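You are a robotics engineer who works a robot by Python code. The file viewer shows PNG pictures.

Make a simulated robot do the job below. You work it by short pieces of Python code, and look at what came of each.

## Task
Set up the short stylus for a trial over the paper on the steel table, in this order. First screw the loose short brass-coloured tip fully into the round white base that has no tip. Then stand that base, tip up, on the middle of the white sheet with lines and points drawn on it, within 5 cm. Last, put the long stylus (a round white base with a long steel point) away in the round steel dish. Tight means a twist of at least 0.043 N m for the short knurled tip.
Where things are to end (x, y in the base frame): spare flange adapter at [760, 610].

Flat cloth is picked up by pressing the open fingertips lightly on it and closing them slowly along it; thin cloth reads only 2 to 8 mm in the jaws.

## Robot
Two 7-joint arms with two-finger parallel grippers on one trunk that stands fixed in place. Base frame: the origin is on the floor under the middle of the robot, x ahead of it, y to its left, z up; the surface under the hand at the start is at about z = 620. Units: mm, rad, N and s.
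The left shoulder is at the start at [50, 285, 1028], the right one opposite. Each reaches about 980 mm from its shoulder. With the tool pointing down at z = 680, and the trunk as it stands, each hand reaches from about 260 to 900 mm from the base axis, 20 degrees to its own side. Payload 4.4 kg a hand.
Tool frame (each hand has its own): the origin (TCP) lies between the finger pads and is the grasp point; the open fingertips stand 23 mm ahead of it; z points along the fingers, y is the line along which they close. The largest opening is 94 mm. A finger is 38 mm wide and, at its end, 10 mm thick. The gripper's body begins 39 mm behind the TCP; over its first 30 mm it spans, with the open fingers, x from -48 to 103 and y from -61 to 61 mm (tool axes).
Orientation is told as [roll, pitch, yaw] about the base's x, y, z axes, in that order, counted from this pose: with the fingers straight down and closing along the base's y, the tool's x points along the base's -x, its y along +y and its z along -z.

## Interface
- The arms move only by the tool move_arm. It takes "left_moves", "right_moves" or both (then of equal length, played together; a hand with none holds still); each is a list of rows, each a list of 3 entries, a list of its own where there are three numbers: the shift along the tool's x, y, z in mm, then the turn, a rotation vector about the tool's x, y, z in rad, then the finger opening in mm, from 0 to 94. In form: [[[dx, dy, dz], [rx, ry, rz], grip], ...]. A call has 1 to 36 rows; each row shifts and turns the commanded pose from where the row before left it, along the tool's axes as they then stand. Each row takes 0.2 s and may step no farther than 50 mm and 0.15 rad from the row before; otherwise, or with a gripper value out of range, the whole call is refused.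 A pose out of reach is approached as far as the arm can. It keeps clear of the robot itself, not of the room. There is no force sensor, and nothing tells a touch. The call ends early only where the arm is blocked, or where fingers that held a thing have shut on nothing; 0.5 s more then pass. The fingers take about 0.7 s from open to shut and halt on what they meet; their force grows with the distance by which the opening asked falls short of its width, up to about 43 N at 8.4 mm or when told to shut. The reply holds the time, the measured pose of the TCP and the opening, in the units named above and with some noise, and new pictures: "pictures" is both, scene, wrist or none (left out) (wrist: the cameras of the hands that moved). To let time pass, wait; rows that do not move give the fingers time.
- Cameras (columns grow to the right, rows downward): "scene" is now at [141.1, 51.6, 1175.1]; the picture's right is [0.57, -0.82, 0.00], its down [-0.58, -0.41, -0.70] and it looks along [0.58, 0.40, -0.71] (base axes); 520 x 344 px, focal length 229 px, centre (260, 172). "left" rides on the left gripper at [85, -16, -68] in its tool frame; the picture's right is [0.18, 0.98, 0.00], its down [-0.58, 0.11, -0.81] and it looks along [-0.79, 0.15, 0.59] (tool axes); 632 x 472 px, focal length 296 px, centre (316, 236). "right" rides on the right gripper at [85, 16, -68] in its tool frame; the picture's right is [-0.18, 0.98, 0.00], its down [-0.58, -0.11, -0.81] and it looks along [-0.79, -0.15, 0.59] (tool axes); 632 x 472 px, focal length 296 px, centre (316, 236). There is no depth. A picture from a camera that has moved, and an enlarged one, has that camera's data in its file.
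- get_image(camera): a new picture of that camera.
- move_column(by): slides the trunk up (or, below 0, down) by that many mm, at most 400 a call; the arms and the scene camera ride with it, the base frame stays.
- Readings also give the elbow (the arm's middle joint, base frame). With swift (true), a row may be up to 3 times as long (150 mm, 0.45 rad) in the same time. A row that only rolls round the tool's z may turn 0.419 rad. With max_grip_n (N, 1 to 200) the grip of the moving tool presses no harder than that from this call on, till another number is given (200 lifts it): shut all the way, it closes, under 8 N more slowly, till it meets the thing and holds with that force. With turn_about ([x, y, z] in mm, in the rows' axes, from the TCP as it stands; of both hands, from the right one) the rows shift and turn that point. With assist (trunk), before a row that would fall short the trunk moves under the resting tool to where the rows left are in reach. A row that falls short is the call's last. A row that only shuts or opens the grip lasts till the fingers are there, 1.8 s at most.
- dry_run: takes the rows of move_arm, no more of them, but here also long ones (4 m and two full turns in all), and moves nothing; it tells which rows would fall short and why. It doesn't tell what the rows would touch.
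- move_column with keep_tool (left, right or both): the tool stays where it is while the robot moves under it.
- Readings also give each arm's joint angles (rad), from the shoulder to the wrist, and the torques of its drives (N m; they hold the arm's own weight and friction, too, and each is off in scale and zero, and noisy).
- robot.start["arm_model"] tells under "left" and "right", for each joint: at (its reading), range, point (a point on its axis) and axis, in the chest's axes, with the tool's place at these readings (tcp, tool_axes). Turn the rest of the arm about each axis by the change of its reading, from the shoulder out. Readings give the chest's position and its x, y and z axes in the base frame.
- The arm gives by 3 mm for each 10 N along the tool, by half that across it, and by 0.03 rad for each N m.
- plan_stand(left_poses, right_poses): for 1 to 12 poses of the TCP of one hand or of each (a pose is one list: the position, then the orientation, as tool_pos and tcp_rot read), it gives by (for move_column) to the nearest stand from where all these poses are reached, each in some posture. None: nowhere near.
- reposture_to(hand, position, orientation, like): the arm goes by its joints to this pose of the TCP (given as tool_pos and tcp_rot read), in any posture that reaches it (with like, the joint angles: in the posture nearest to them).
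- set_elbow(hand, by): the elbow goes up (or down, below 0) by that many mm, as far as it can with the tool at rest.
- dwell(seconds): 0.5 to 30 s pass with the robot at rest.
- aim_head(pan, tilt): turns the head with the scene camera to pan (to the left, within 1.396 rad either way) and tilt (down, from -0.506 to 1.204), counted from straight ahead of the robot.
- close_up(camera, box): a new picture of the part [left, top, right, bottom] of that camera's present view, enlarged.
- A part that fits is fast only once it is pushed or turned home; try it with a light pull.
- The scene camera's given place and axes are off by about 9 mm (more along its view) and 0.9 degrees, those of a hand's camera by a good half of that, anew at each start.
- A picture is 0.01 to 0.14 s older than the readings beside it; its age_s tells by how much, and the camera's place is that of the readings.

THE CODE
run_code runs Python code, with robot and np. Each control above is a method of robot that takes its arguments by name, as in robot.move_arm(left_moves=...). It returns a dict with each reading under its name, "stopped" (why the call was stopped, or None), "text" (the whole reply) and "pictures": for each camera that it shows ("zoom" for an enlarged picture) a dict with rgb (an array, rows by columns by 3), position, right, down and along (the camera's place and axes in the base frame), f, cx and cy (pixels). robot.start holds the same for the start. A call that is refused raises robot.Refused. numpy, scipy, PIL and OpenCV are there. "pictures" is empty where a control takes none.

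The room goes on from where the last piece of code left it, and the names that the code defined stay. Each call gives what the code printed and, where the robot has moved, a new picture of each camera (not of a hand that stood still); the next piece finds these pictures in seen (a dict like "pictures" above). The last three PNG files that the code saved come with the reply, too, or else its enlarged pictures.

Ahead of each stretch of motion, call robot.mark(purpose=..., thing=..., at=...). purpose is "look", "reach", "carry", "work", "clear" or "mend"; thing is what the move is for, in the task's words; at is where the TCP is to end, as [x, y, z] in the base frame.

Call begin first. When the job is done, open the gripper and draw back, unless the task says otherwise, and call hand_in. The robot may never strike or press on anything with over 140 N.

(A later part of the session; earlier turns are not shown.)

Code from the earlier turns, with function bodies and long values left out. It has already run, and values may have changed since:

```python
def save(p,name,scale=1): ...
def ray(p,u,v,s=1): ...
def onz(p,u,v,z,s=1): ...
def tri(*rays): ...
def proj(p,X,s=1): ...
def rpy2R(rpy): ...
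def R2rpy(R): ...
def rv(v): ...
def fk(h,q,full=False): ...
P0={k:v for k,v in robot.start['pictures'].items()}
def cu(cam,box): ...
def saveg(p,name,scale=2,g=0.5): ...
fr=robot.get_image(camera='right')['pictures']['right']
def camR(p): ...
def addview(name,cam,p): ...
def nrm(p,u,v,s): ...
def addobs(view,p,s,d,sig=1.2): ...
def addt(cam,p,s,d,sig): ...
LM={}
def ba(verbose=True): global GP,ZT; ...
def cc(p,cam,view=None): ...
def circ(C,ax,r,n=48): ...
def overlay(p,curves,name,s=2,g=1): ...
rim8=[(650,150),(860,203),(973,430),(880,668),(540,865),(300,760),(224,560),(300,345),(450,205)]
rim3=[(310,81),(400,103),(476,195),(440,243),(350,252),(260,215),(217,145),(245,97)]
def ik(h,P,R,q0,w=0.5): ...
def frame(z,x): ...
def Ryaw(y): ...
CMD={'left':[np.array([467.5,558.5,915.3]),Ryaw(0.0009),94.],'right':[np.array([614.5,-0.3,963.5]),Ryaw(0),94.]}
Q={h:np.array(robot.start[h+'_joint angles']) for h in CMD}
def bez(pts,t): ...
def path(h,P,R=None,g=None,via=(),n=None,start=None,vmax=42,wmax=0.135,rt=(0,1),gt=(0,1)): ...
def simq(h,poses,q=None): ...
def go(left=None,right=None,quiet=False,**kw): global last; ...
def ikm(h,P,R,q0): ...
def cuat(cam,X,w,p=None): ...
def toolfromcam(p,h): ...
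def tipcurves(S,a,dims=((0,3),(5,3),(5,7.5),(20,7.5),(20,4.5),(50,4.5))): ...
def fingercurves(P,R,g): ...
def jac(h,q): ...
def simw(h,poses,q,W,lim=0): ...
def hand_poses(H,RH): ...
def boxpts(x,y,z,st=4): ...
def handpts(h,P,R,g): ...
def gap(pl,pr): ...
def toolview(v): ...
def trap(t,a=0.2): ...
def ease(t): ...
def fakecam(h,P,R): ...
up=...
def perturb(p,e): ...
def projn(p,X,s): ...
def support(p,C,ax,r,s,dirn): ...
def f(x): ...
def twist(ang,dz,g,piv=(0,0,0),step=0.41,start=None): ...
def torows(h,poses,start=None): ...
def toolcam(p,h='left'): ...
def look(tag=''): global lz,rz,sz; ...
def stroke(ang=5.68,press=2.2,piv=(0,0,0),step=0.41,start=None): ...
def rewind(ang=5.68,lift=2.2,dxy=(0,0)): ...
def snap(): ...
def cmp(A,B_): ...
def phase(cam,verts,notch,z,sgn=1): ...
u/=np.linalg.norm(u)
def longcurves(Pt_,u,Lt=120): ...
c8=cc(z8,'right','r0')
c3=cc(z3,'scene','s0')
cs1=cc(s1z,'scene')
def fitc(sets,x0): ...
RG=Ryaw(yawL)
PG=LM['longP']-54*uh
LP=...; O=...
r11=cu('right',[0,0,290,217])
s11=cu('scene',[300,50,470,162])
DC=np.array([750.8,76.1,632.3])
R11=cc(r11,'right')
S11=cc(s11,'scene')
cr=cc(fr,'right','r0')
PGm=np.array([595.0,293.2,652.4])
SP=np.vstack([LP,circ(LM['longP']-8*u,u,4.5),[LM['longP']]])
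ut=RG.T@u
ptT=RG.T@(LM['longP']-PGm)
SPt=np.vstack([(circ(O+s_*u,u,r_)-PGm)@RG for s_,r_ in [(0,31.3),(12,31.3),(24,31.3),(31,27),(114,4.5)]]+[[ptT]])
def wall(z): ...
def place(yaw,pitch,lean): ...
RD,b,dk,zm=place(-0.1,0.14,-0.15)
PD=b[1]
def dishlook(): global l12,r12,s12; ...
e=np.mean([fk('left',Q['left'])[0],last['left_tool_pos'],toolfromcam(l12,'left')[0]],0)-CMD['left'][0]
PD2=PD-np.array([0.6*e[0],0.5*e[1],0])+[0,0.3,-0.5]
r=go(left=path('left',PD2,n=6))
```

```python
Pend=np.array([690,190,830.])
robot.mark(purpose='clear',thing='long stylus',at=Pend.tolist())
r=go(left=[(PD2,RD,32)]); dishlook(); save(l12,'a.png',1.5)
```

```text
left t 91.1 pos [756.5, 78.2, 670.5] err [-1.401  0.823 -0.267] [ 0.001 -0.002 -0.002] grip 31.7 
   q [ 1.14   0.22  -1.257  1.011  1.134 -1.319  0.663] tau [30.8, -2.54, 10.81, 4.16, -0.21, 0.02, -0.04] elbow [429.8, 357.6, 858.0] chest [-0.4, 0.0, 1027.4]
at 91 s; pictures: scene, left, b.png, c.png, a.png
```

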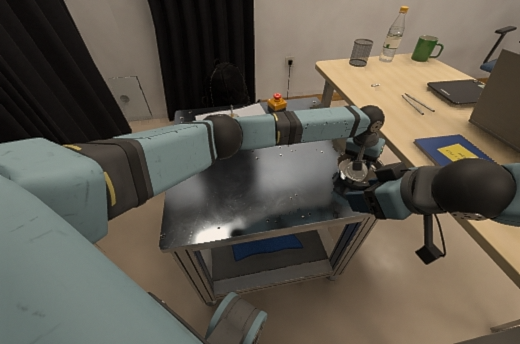

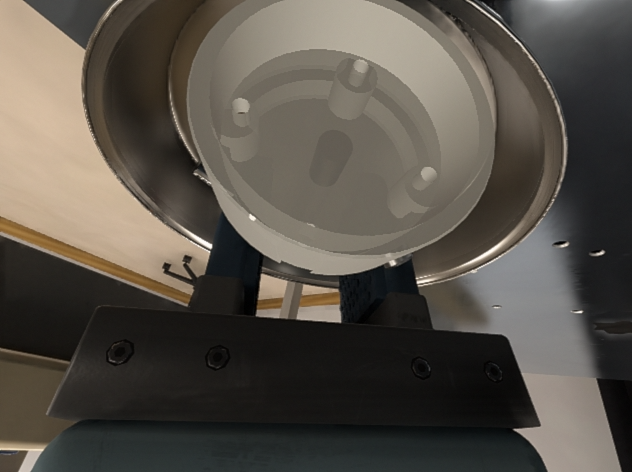

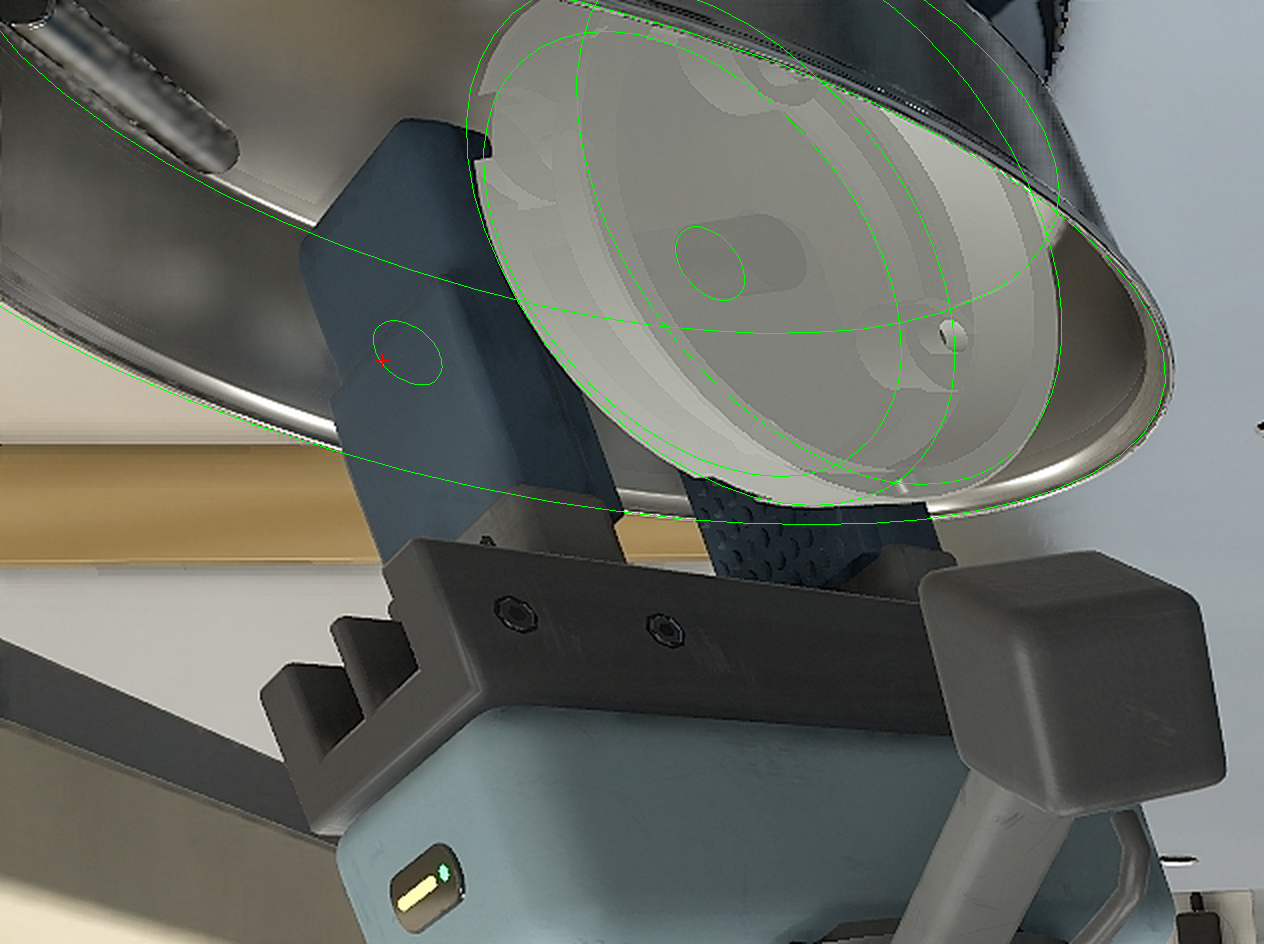

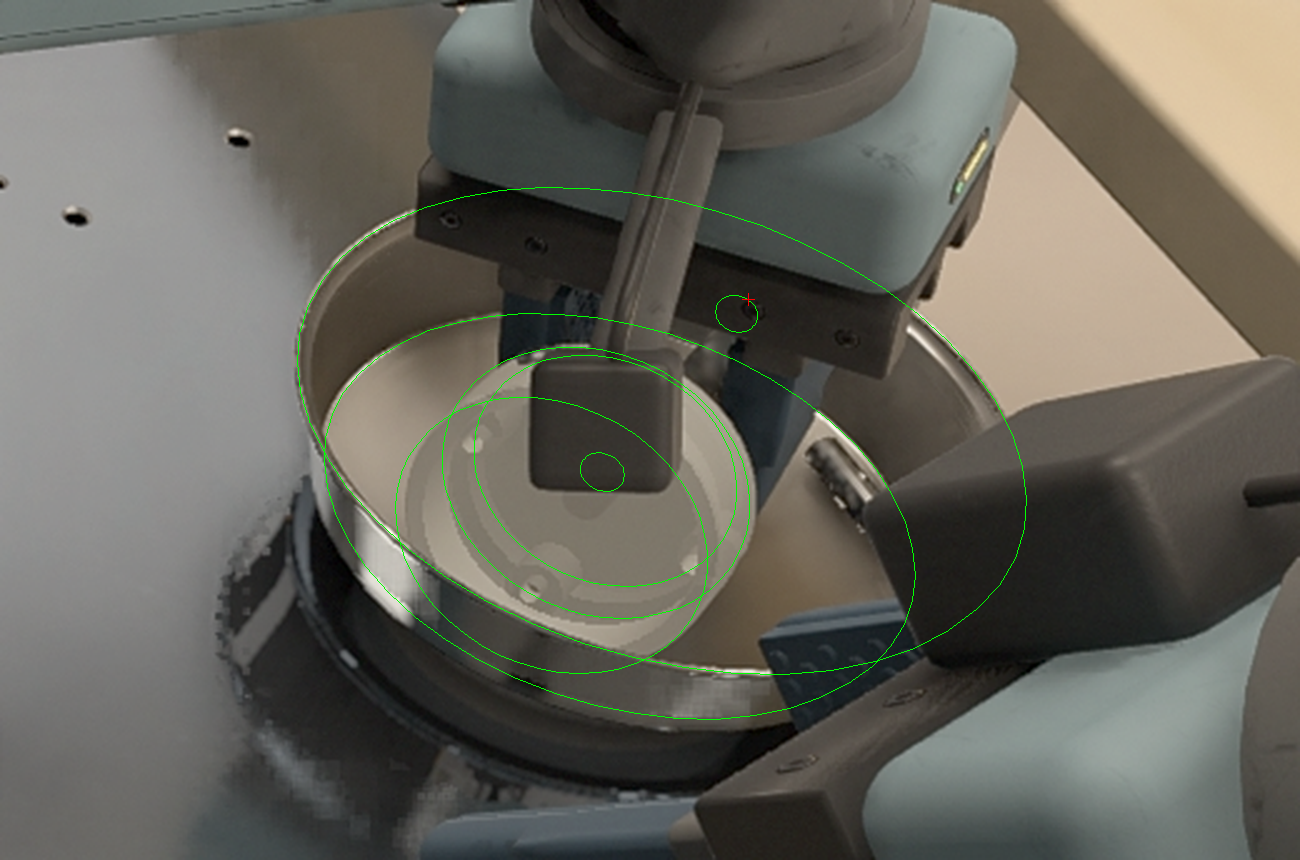

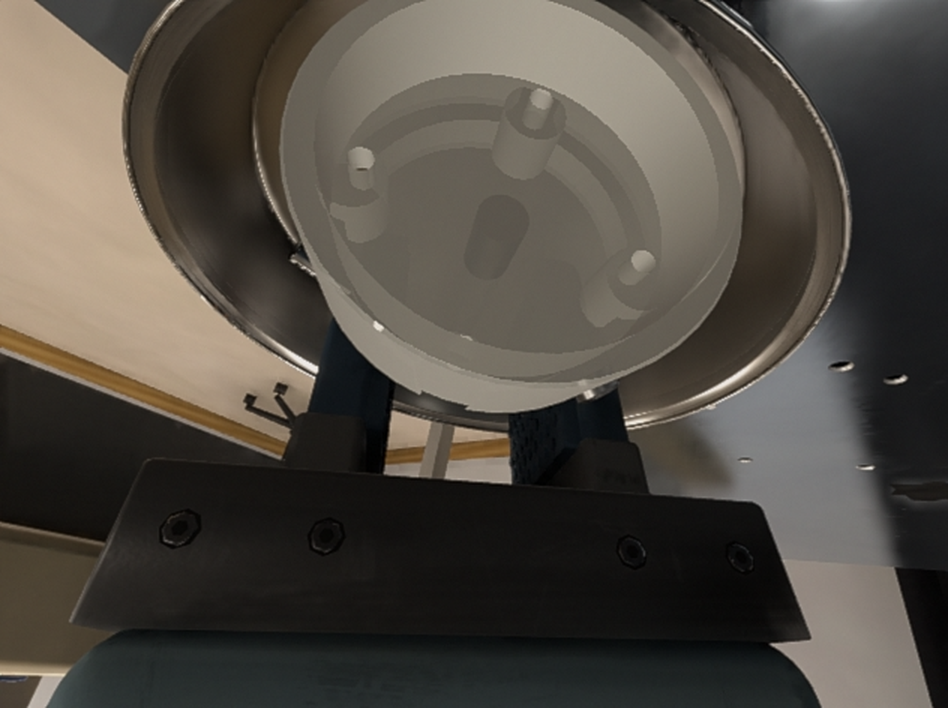

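```python
Pend=np.array([640,220,900.])
robot.mark(purpose='clear',thing='long stylus',at=Pend.tolist())
pl=path('left',Pend,Ryaw(-0.1),80,via=[PD2+[14,6,70],PD2+[0,25,170]],n=11,rt=(0.45,1),gt=(0.5,0.95))
print([(p[0]-PD2).round() for p in pl])
r=go(left=pl)
sA=cu('scene',[185,80,295,153]); save(sA,'a.png',2.5)
sB=cuat('scene',DC+[0,0,25],87); overlay(cc(sB,'scene'),[circ([*DC[:2],662],up,74.5)],'b.png',2.5,0.7)
rA=cuat('right',[757,610,655],106); save({'rgb':(255*(rA['rgb'][::-1,::-1]/255.)**0.8)},'c.png',2)
```

```text
[array([2., 1., 8.]), array([ 4.,  3., 24.]), array([ 4.,  7., 49.]), array([ 2., 13., 76.]), array([ -4.,  23., 105.]), array([-16.,  37., 133.]), array([-32.,  55., 160.]), array([-55.,  79., 186.]), array([-82., 107., 208.]), array([-104.,  129.,  222.]), array([-118.,  143.,  229.])]
left t 93.9 pos [638.0, 221.3, 899.8] err [-2.   1.3 -0.2] [-0.    -0.003  0.003] grip 79.6 
   q [ 1.408  0.654 -1.258  1.628  1.449 -1.787  0.841] tau [27.78, -1.15, 13.43, 0.24, -0.07, -0.32, -0.06] elbow [391.0, 525.2, 979.0] chest [-0.3, 0.0, 1027.6]
at 94 s; pictures: scene, left, a.png, b.png, c.png
```

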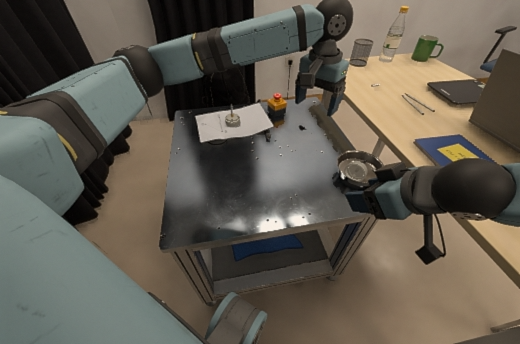

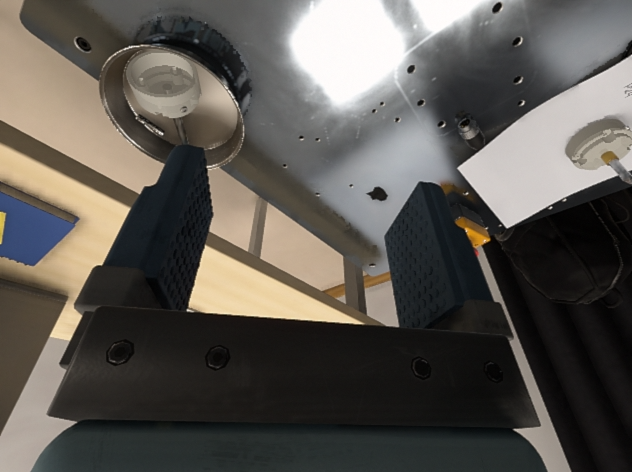

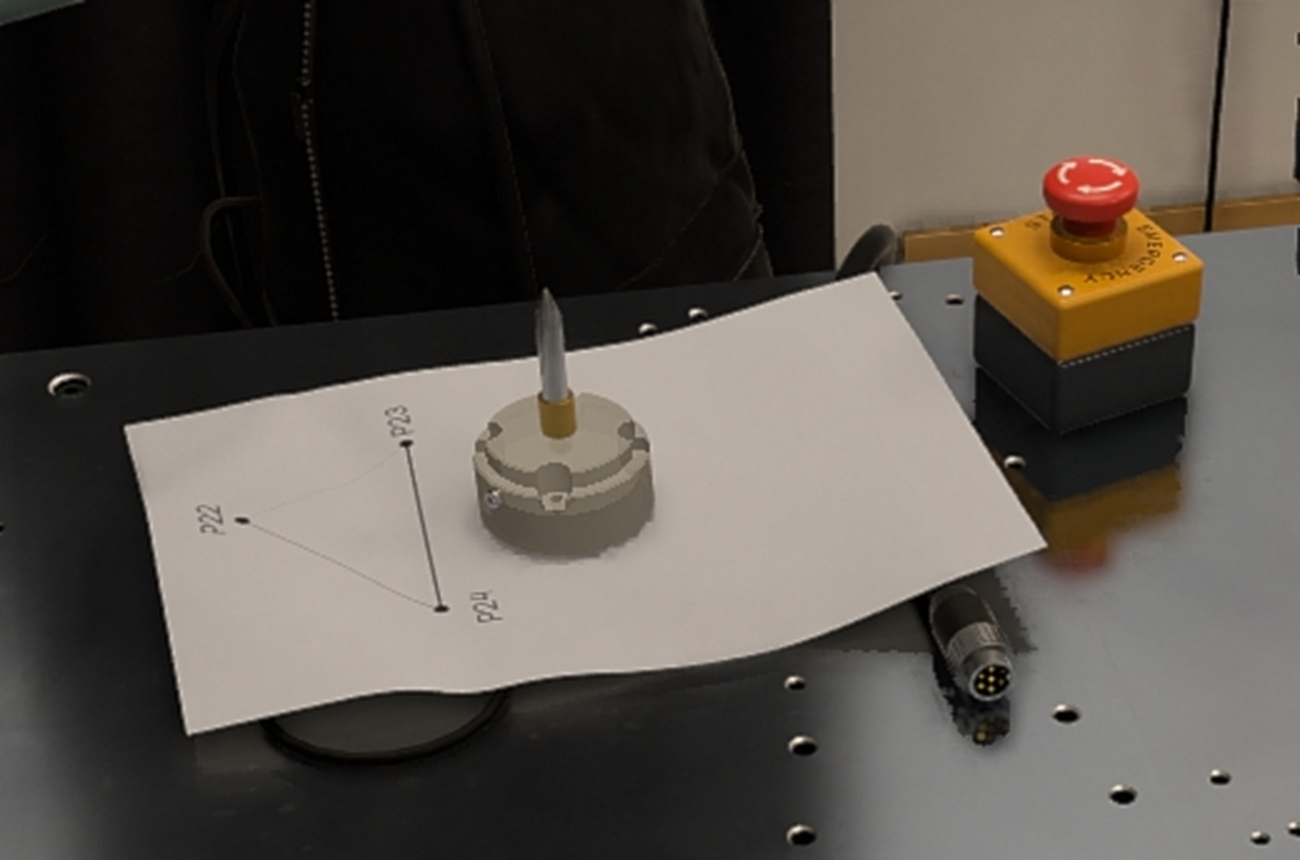

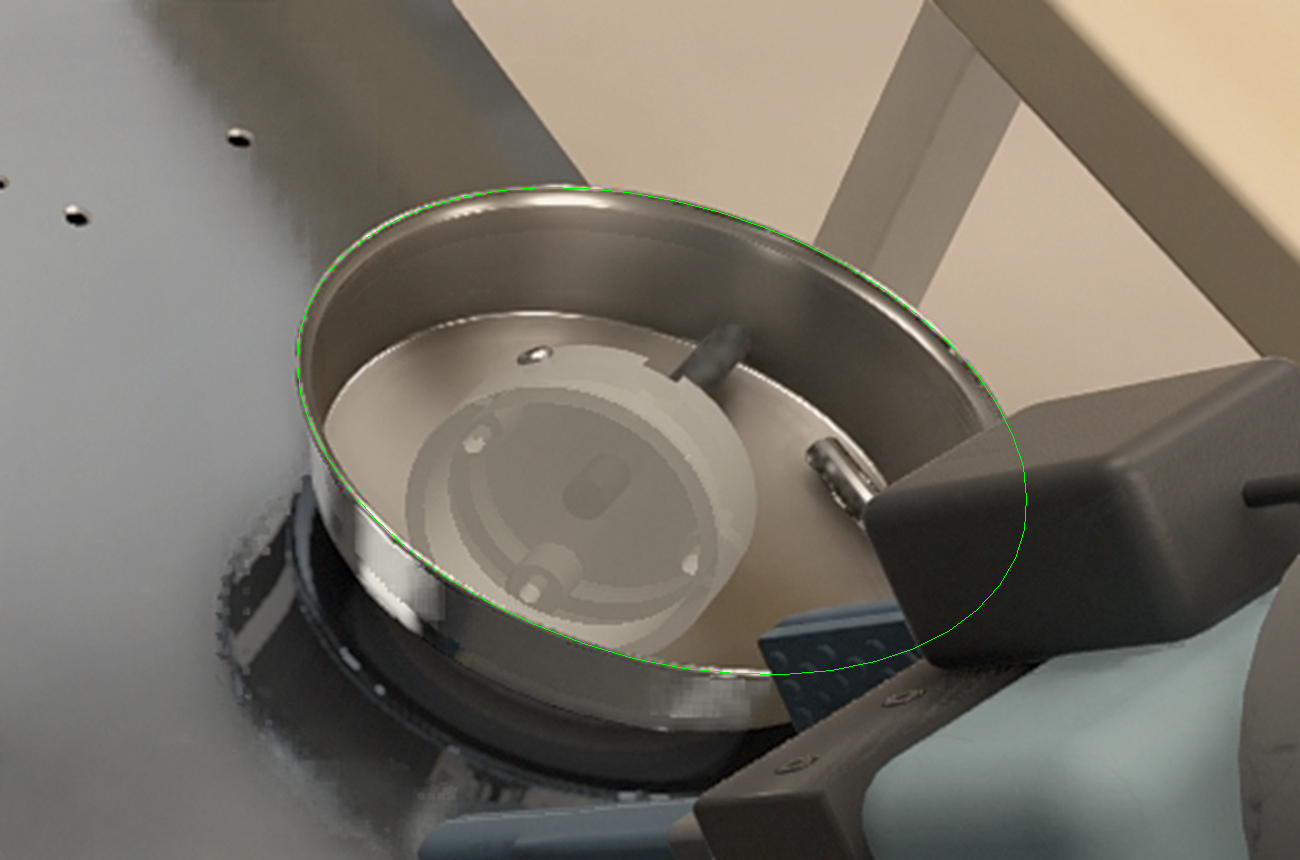

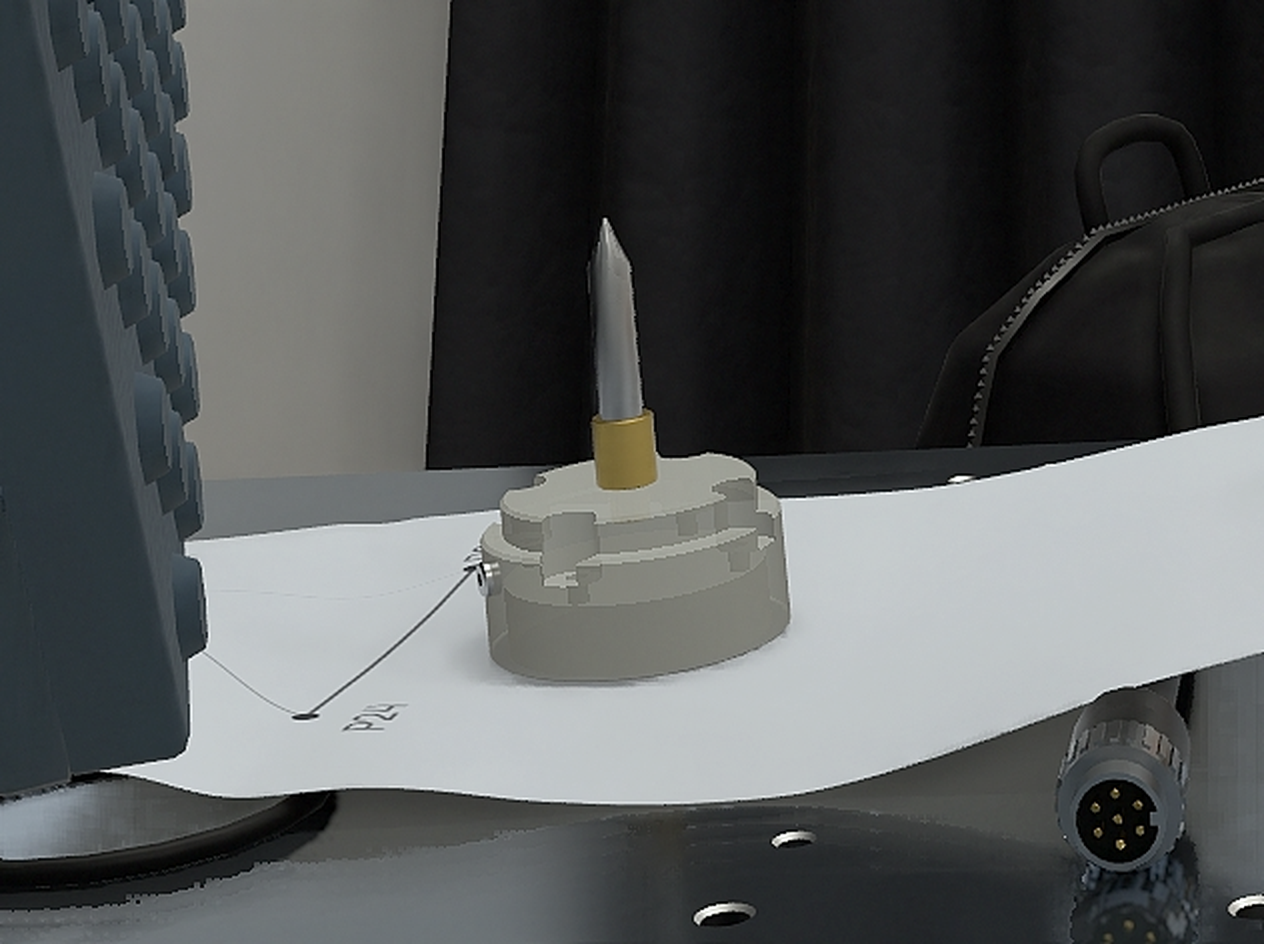

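```python
print('short point',tri(ray(cc(sA,'scene'),546,288,2.5),ray(cc(rA,'right'),1264-605,944-218,2)),onz(cc(sA,'scene'),546,288,706.8,2.5))
lB=cuat('left',DC+[0,0,20],190); saveg(lB,'a.png',2,0.7)
rB=cu('right',[0,0,200,150]); save({'rgb':(255*(rB['rgb'][::-1,::-1]/255.)**0.7)},'b.png',2)
sF=robot.get_image(camera='scene')['pictures']['scene']; save({'rgb':np.vstack([P0['scene']['rgb'],sF['rgb']])},'c.png',2)
```

```text
short point (array([755.358, 608.225, 708.022]), [0.12, 0.12]) [757.176 609.766 706.8  ]
at 94 s; pictures: a.png, b.png, c.png
```

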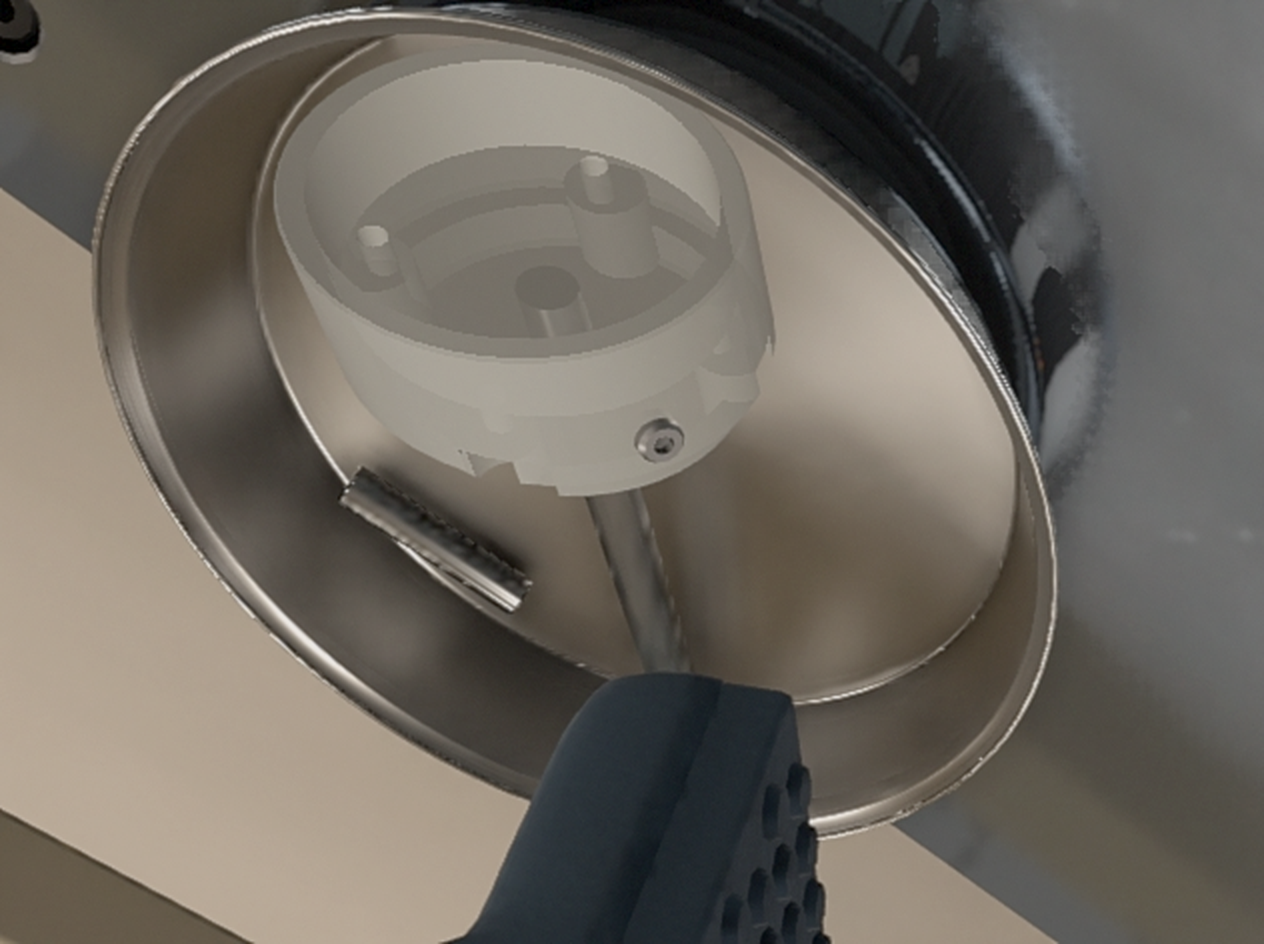

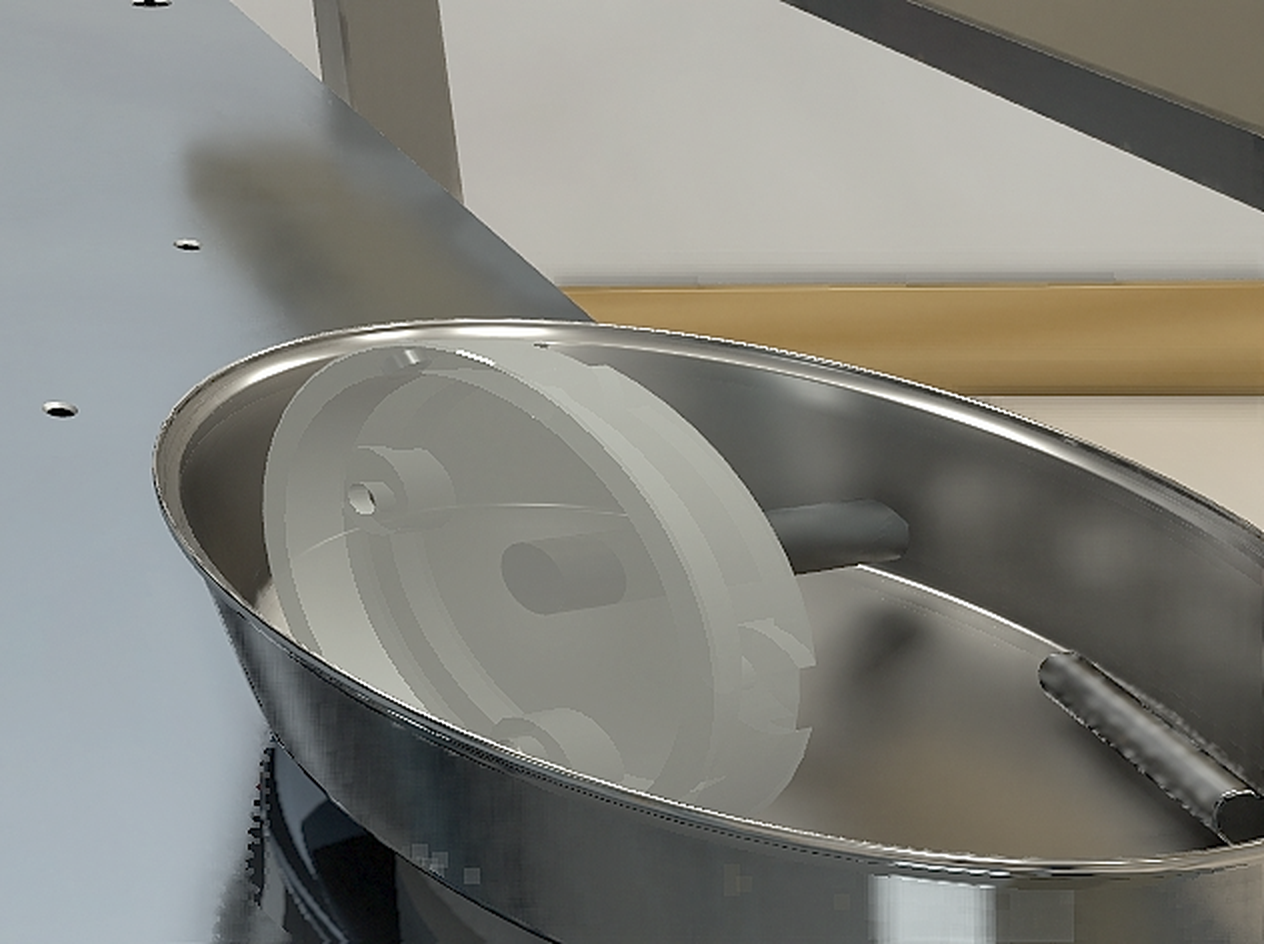

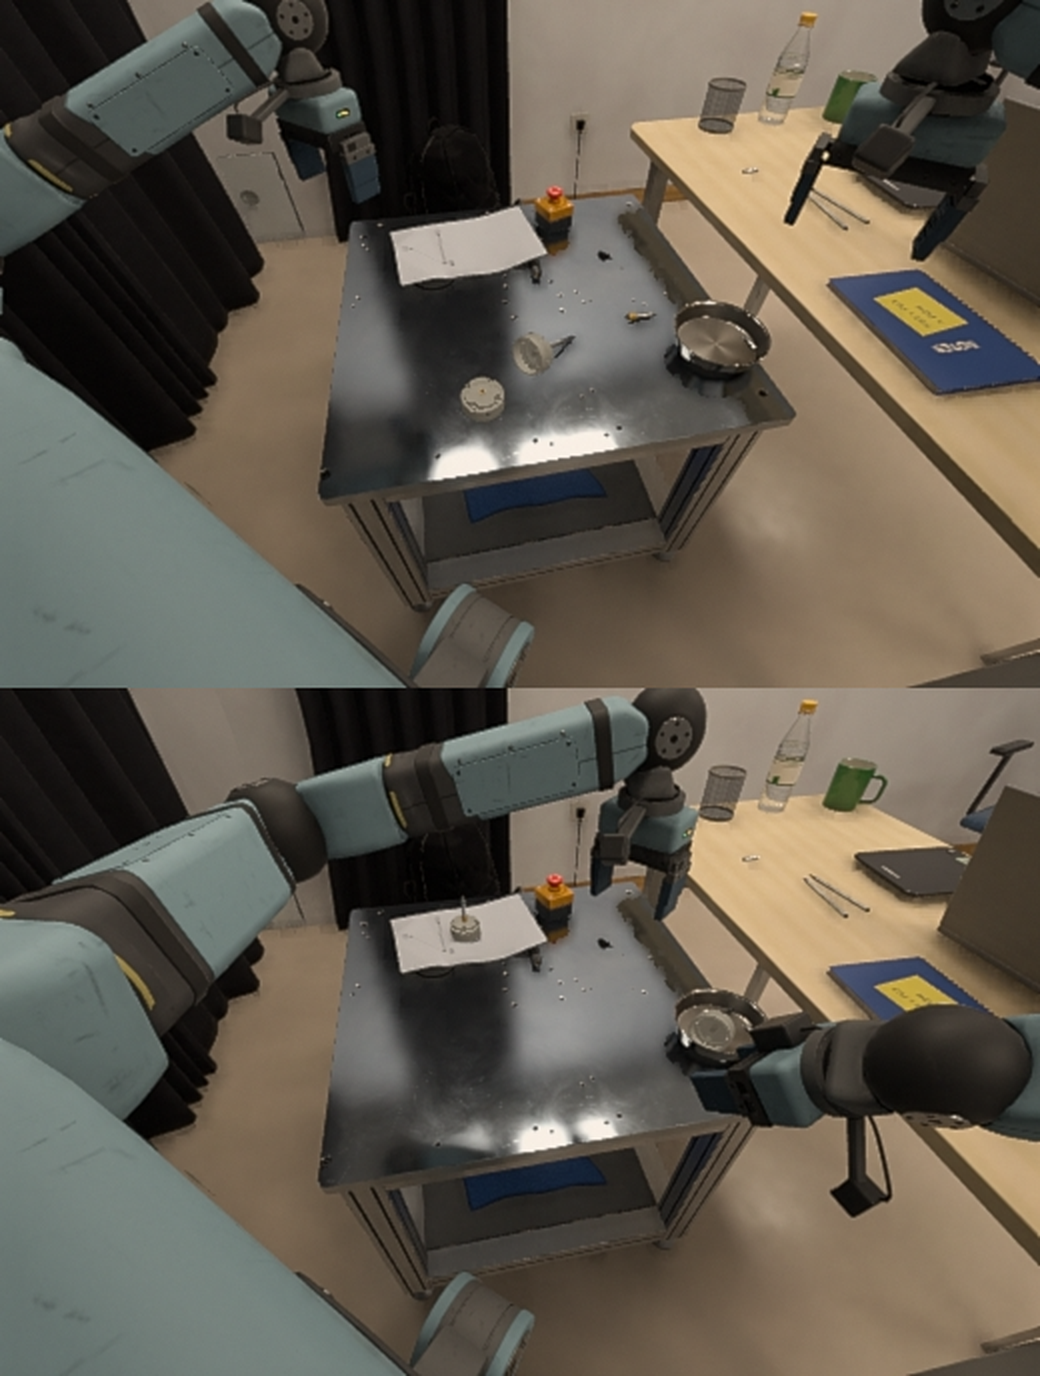

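Request:
hand_in()

```text
Handed in.
```

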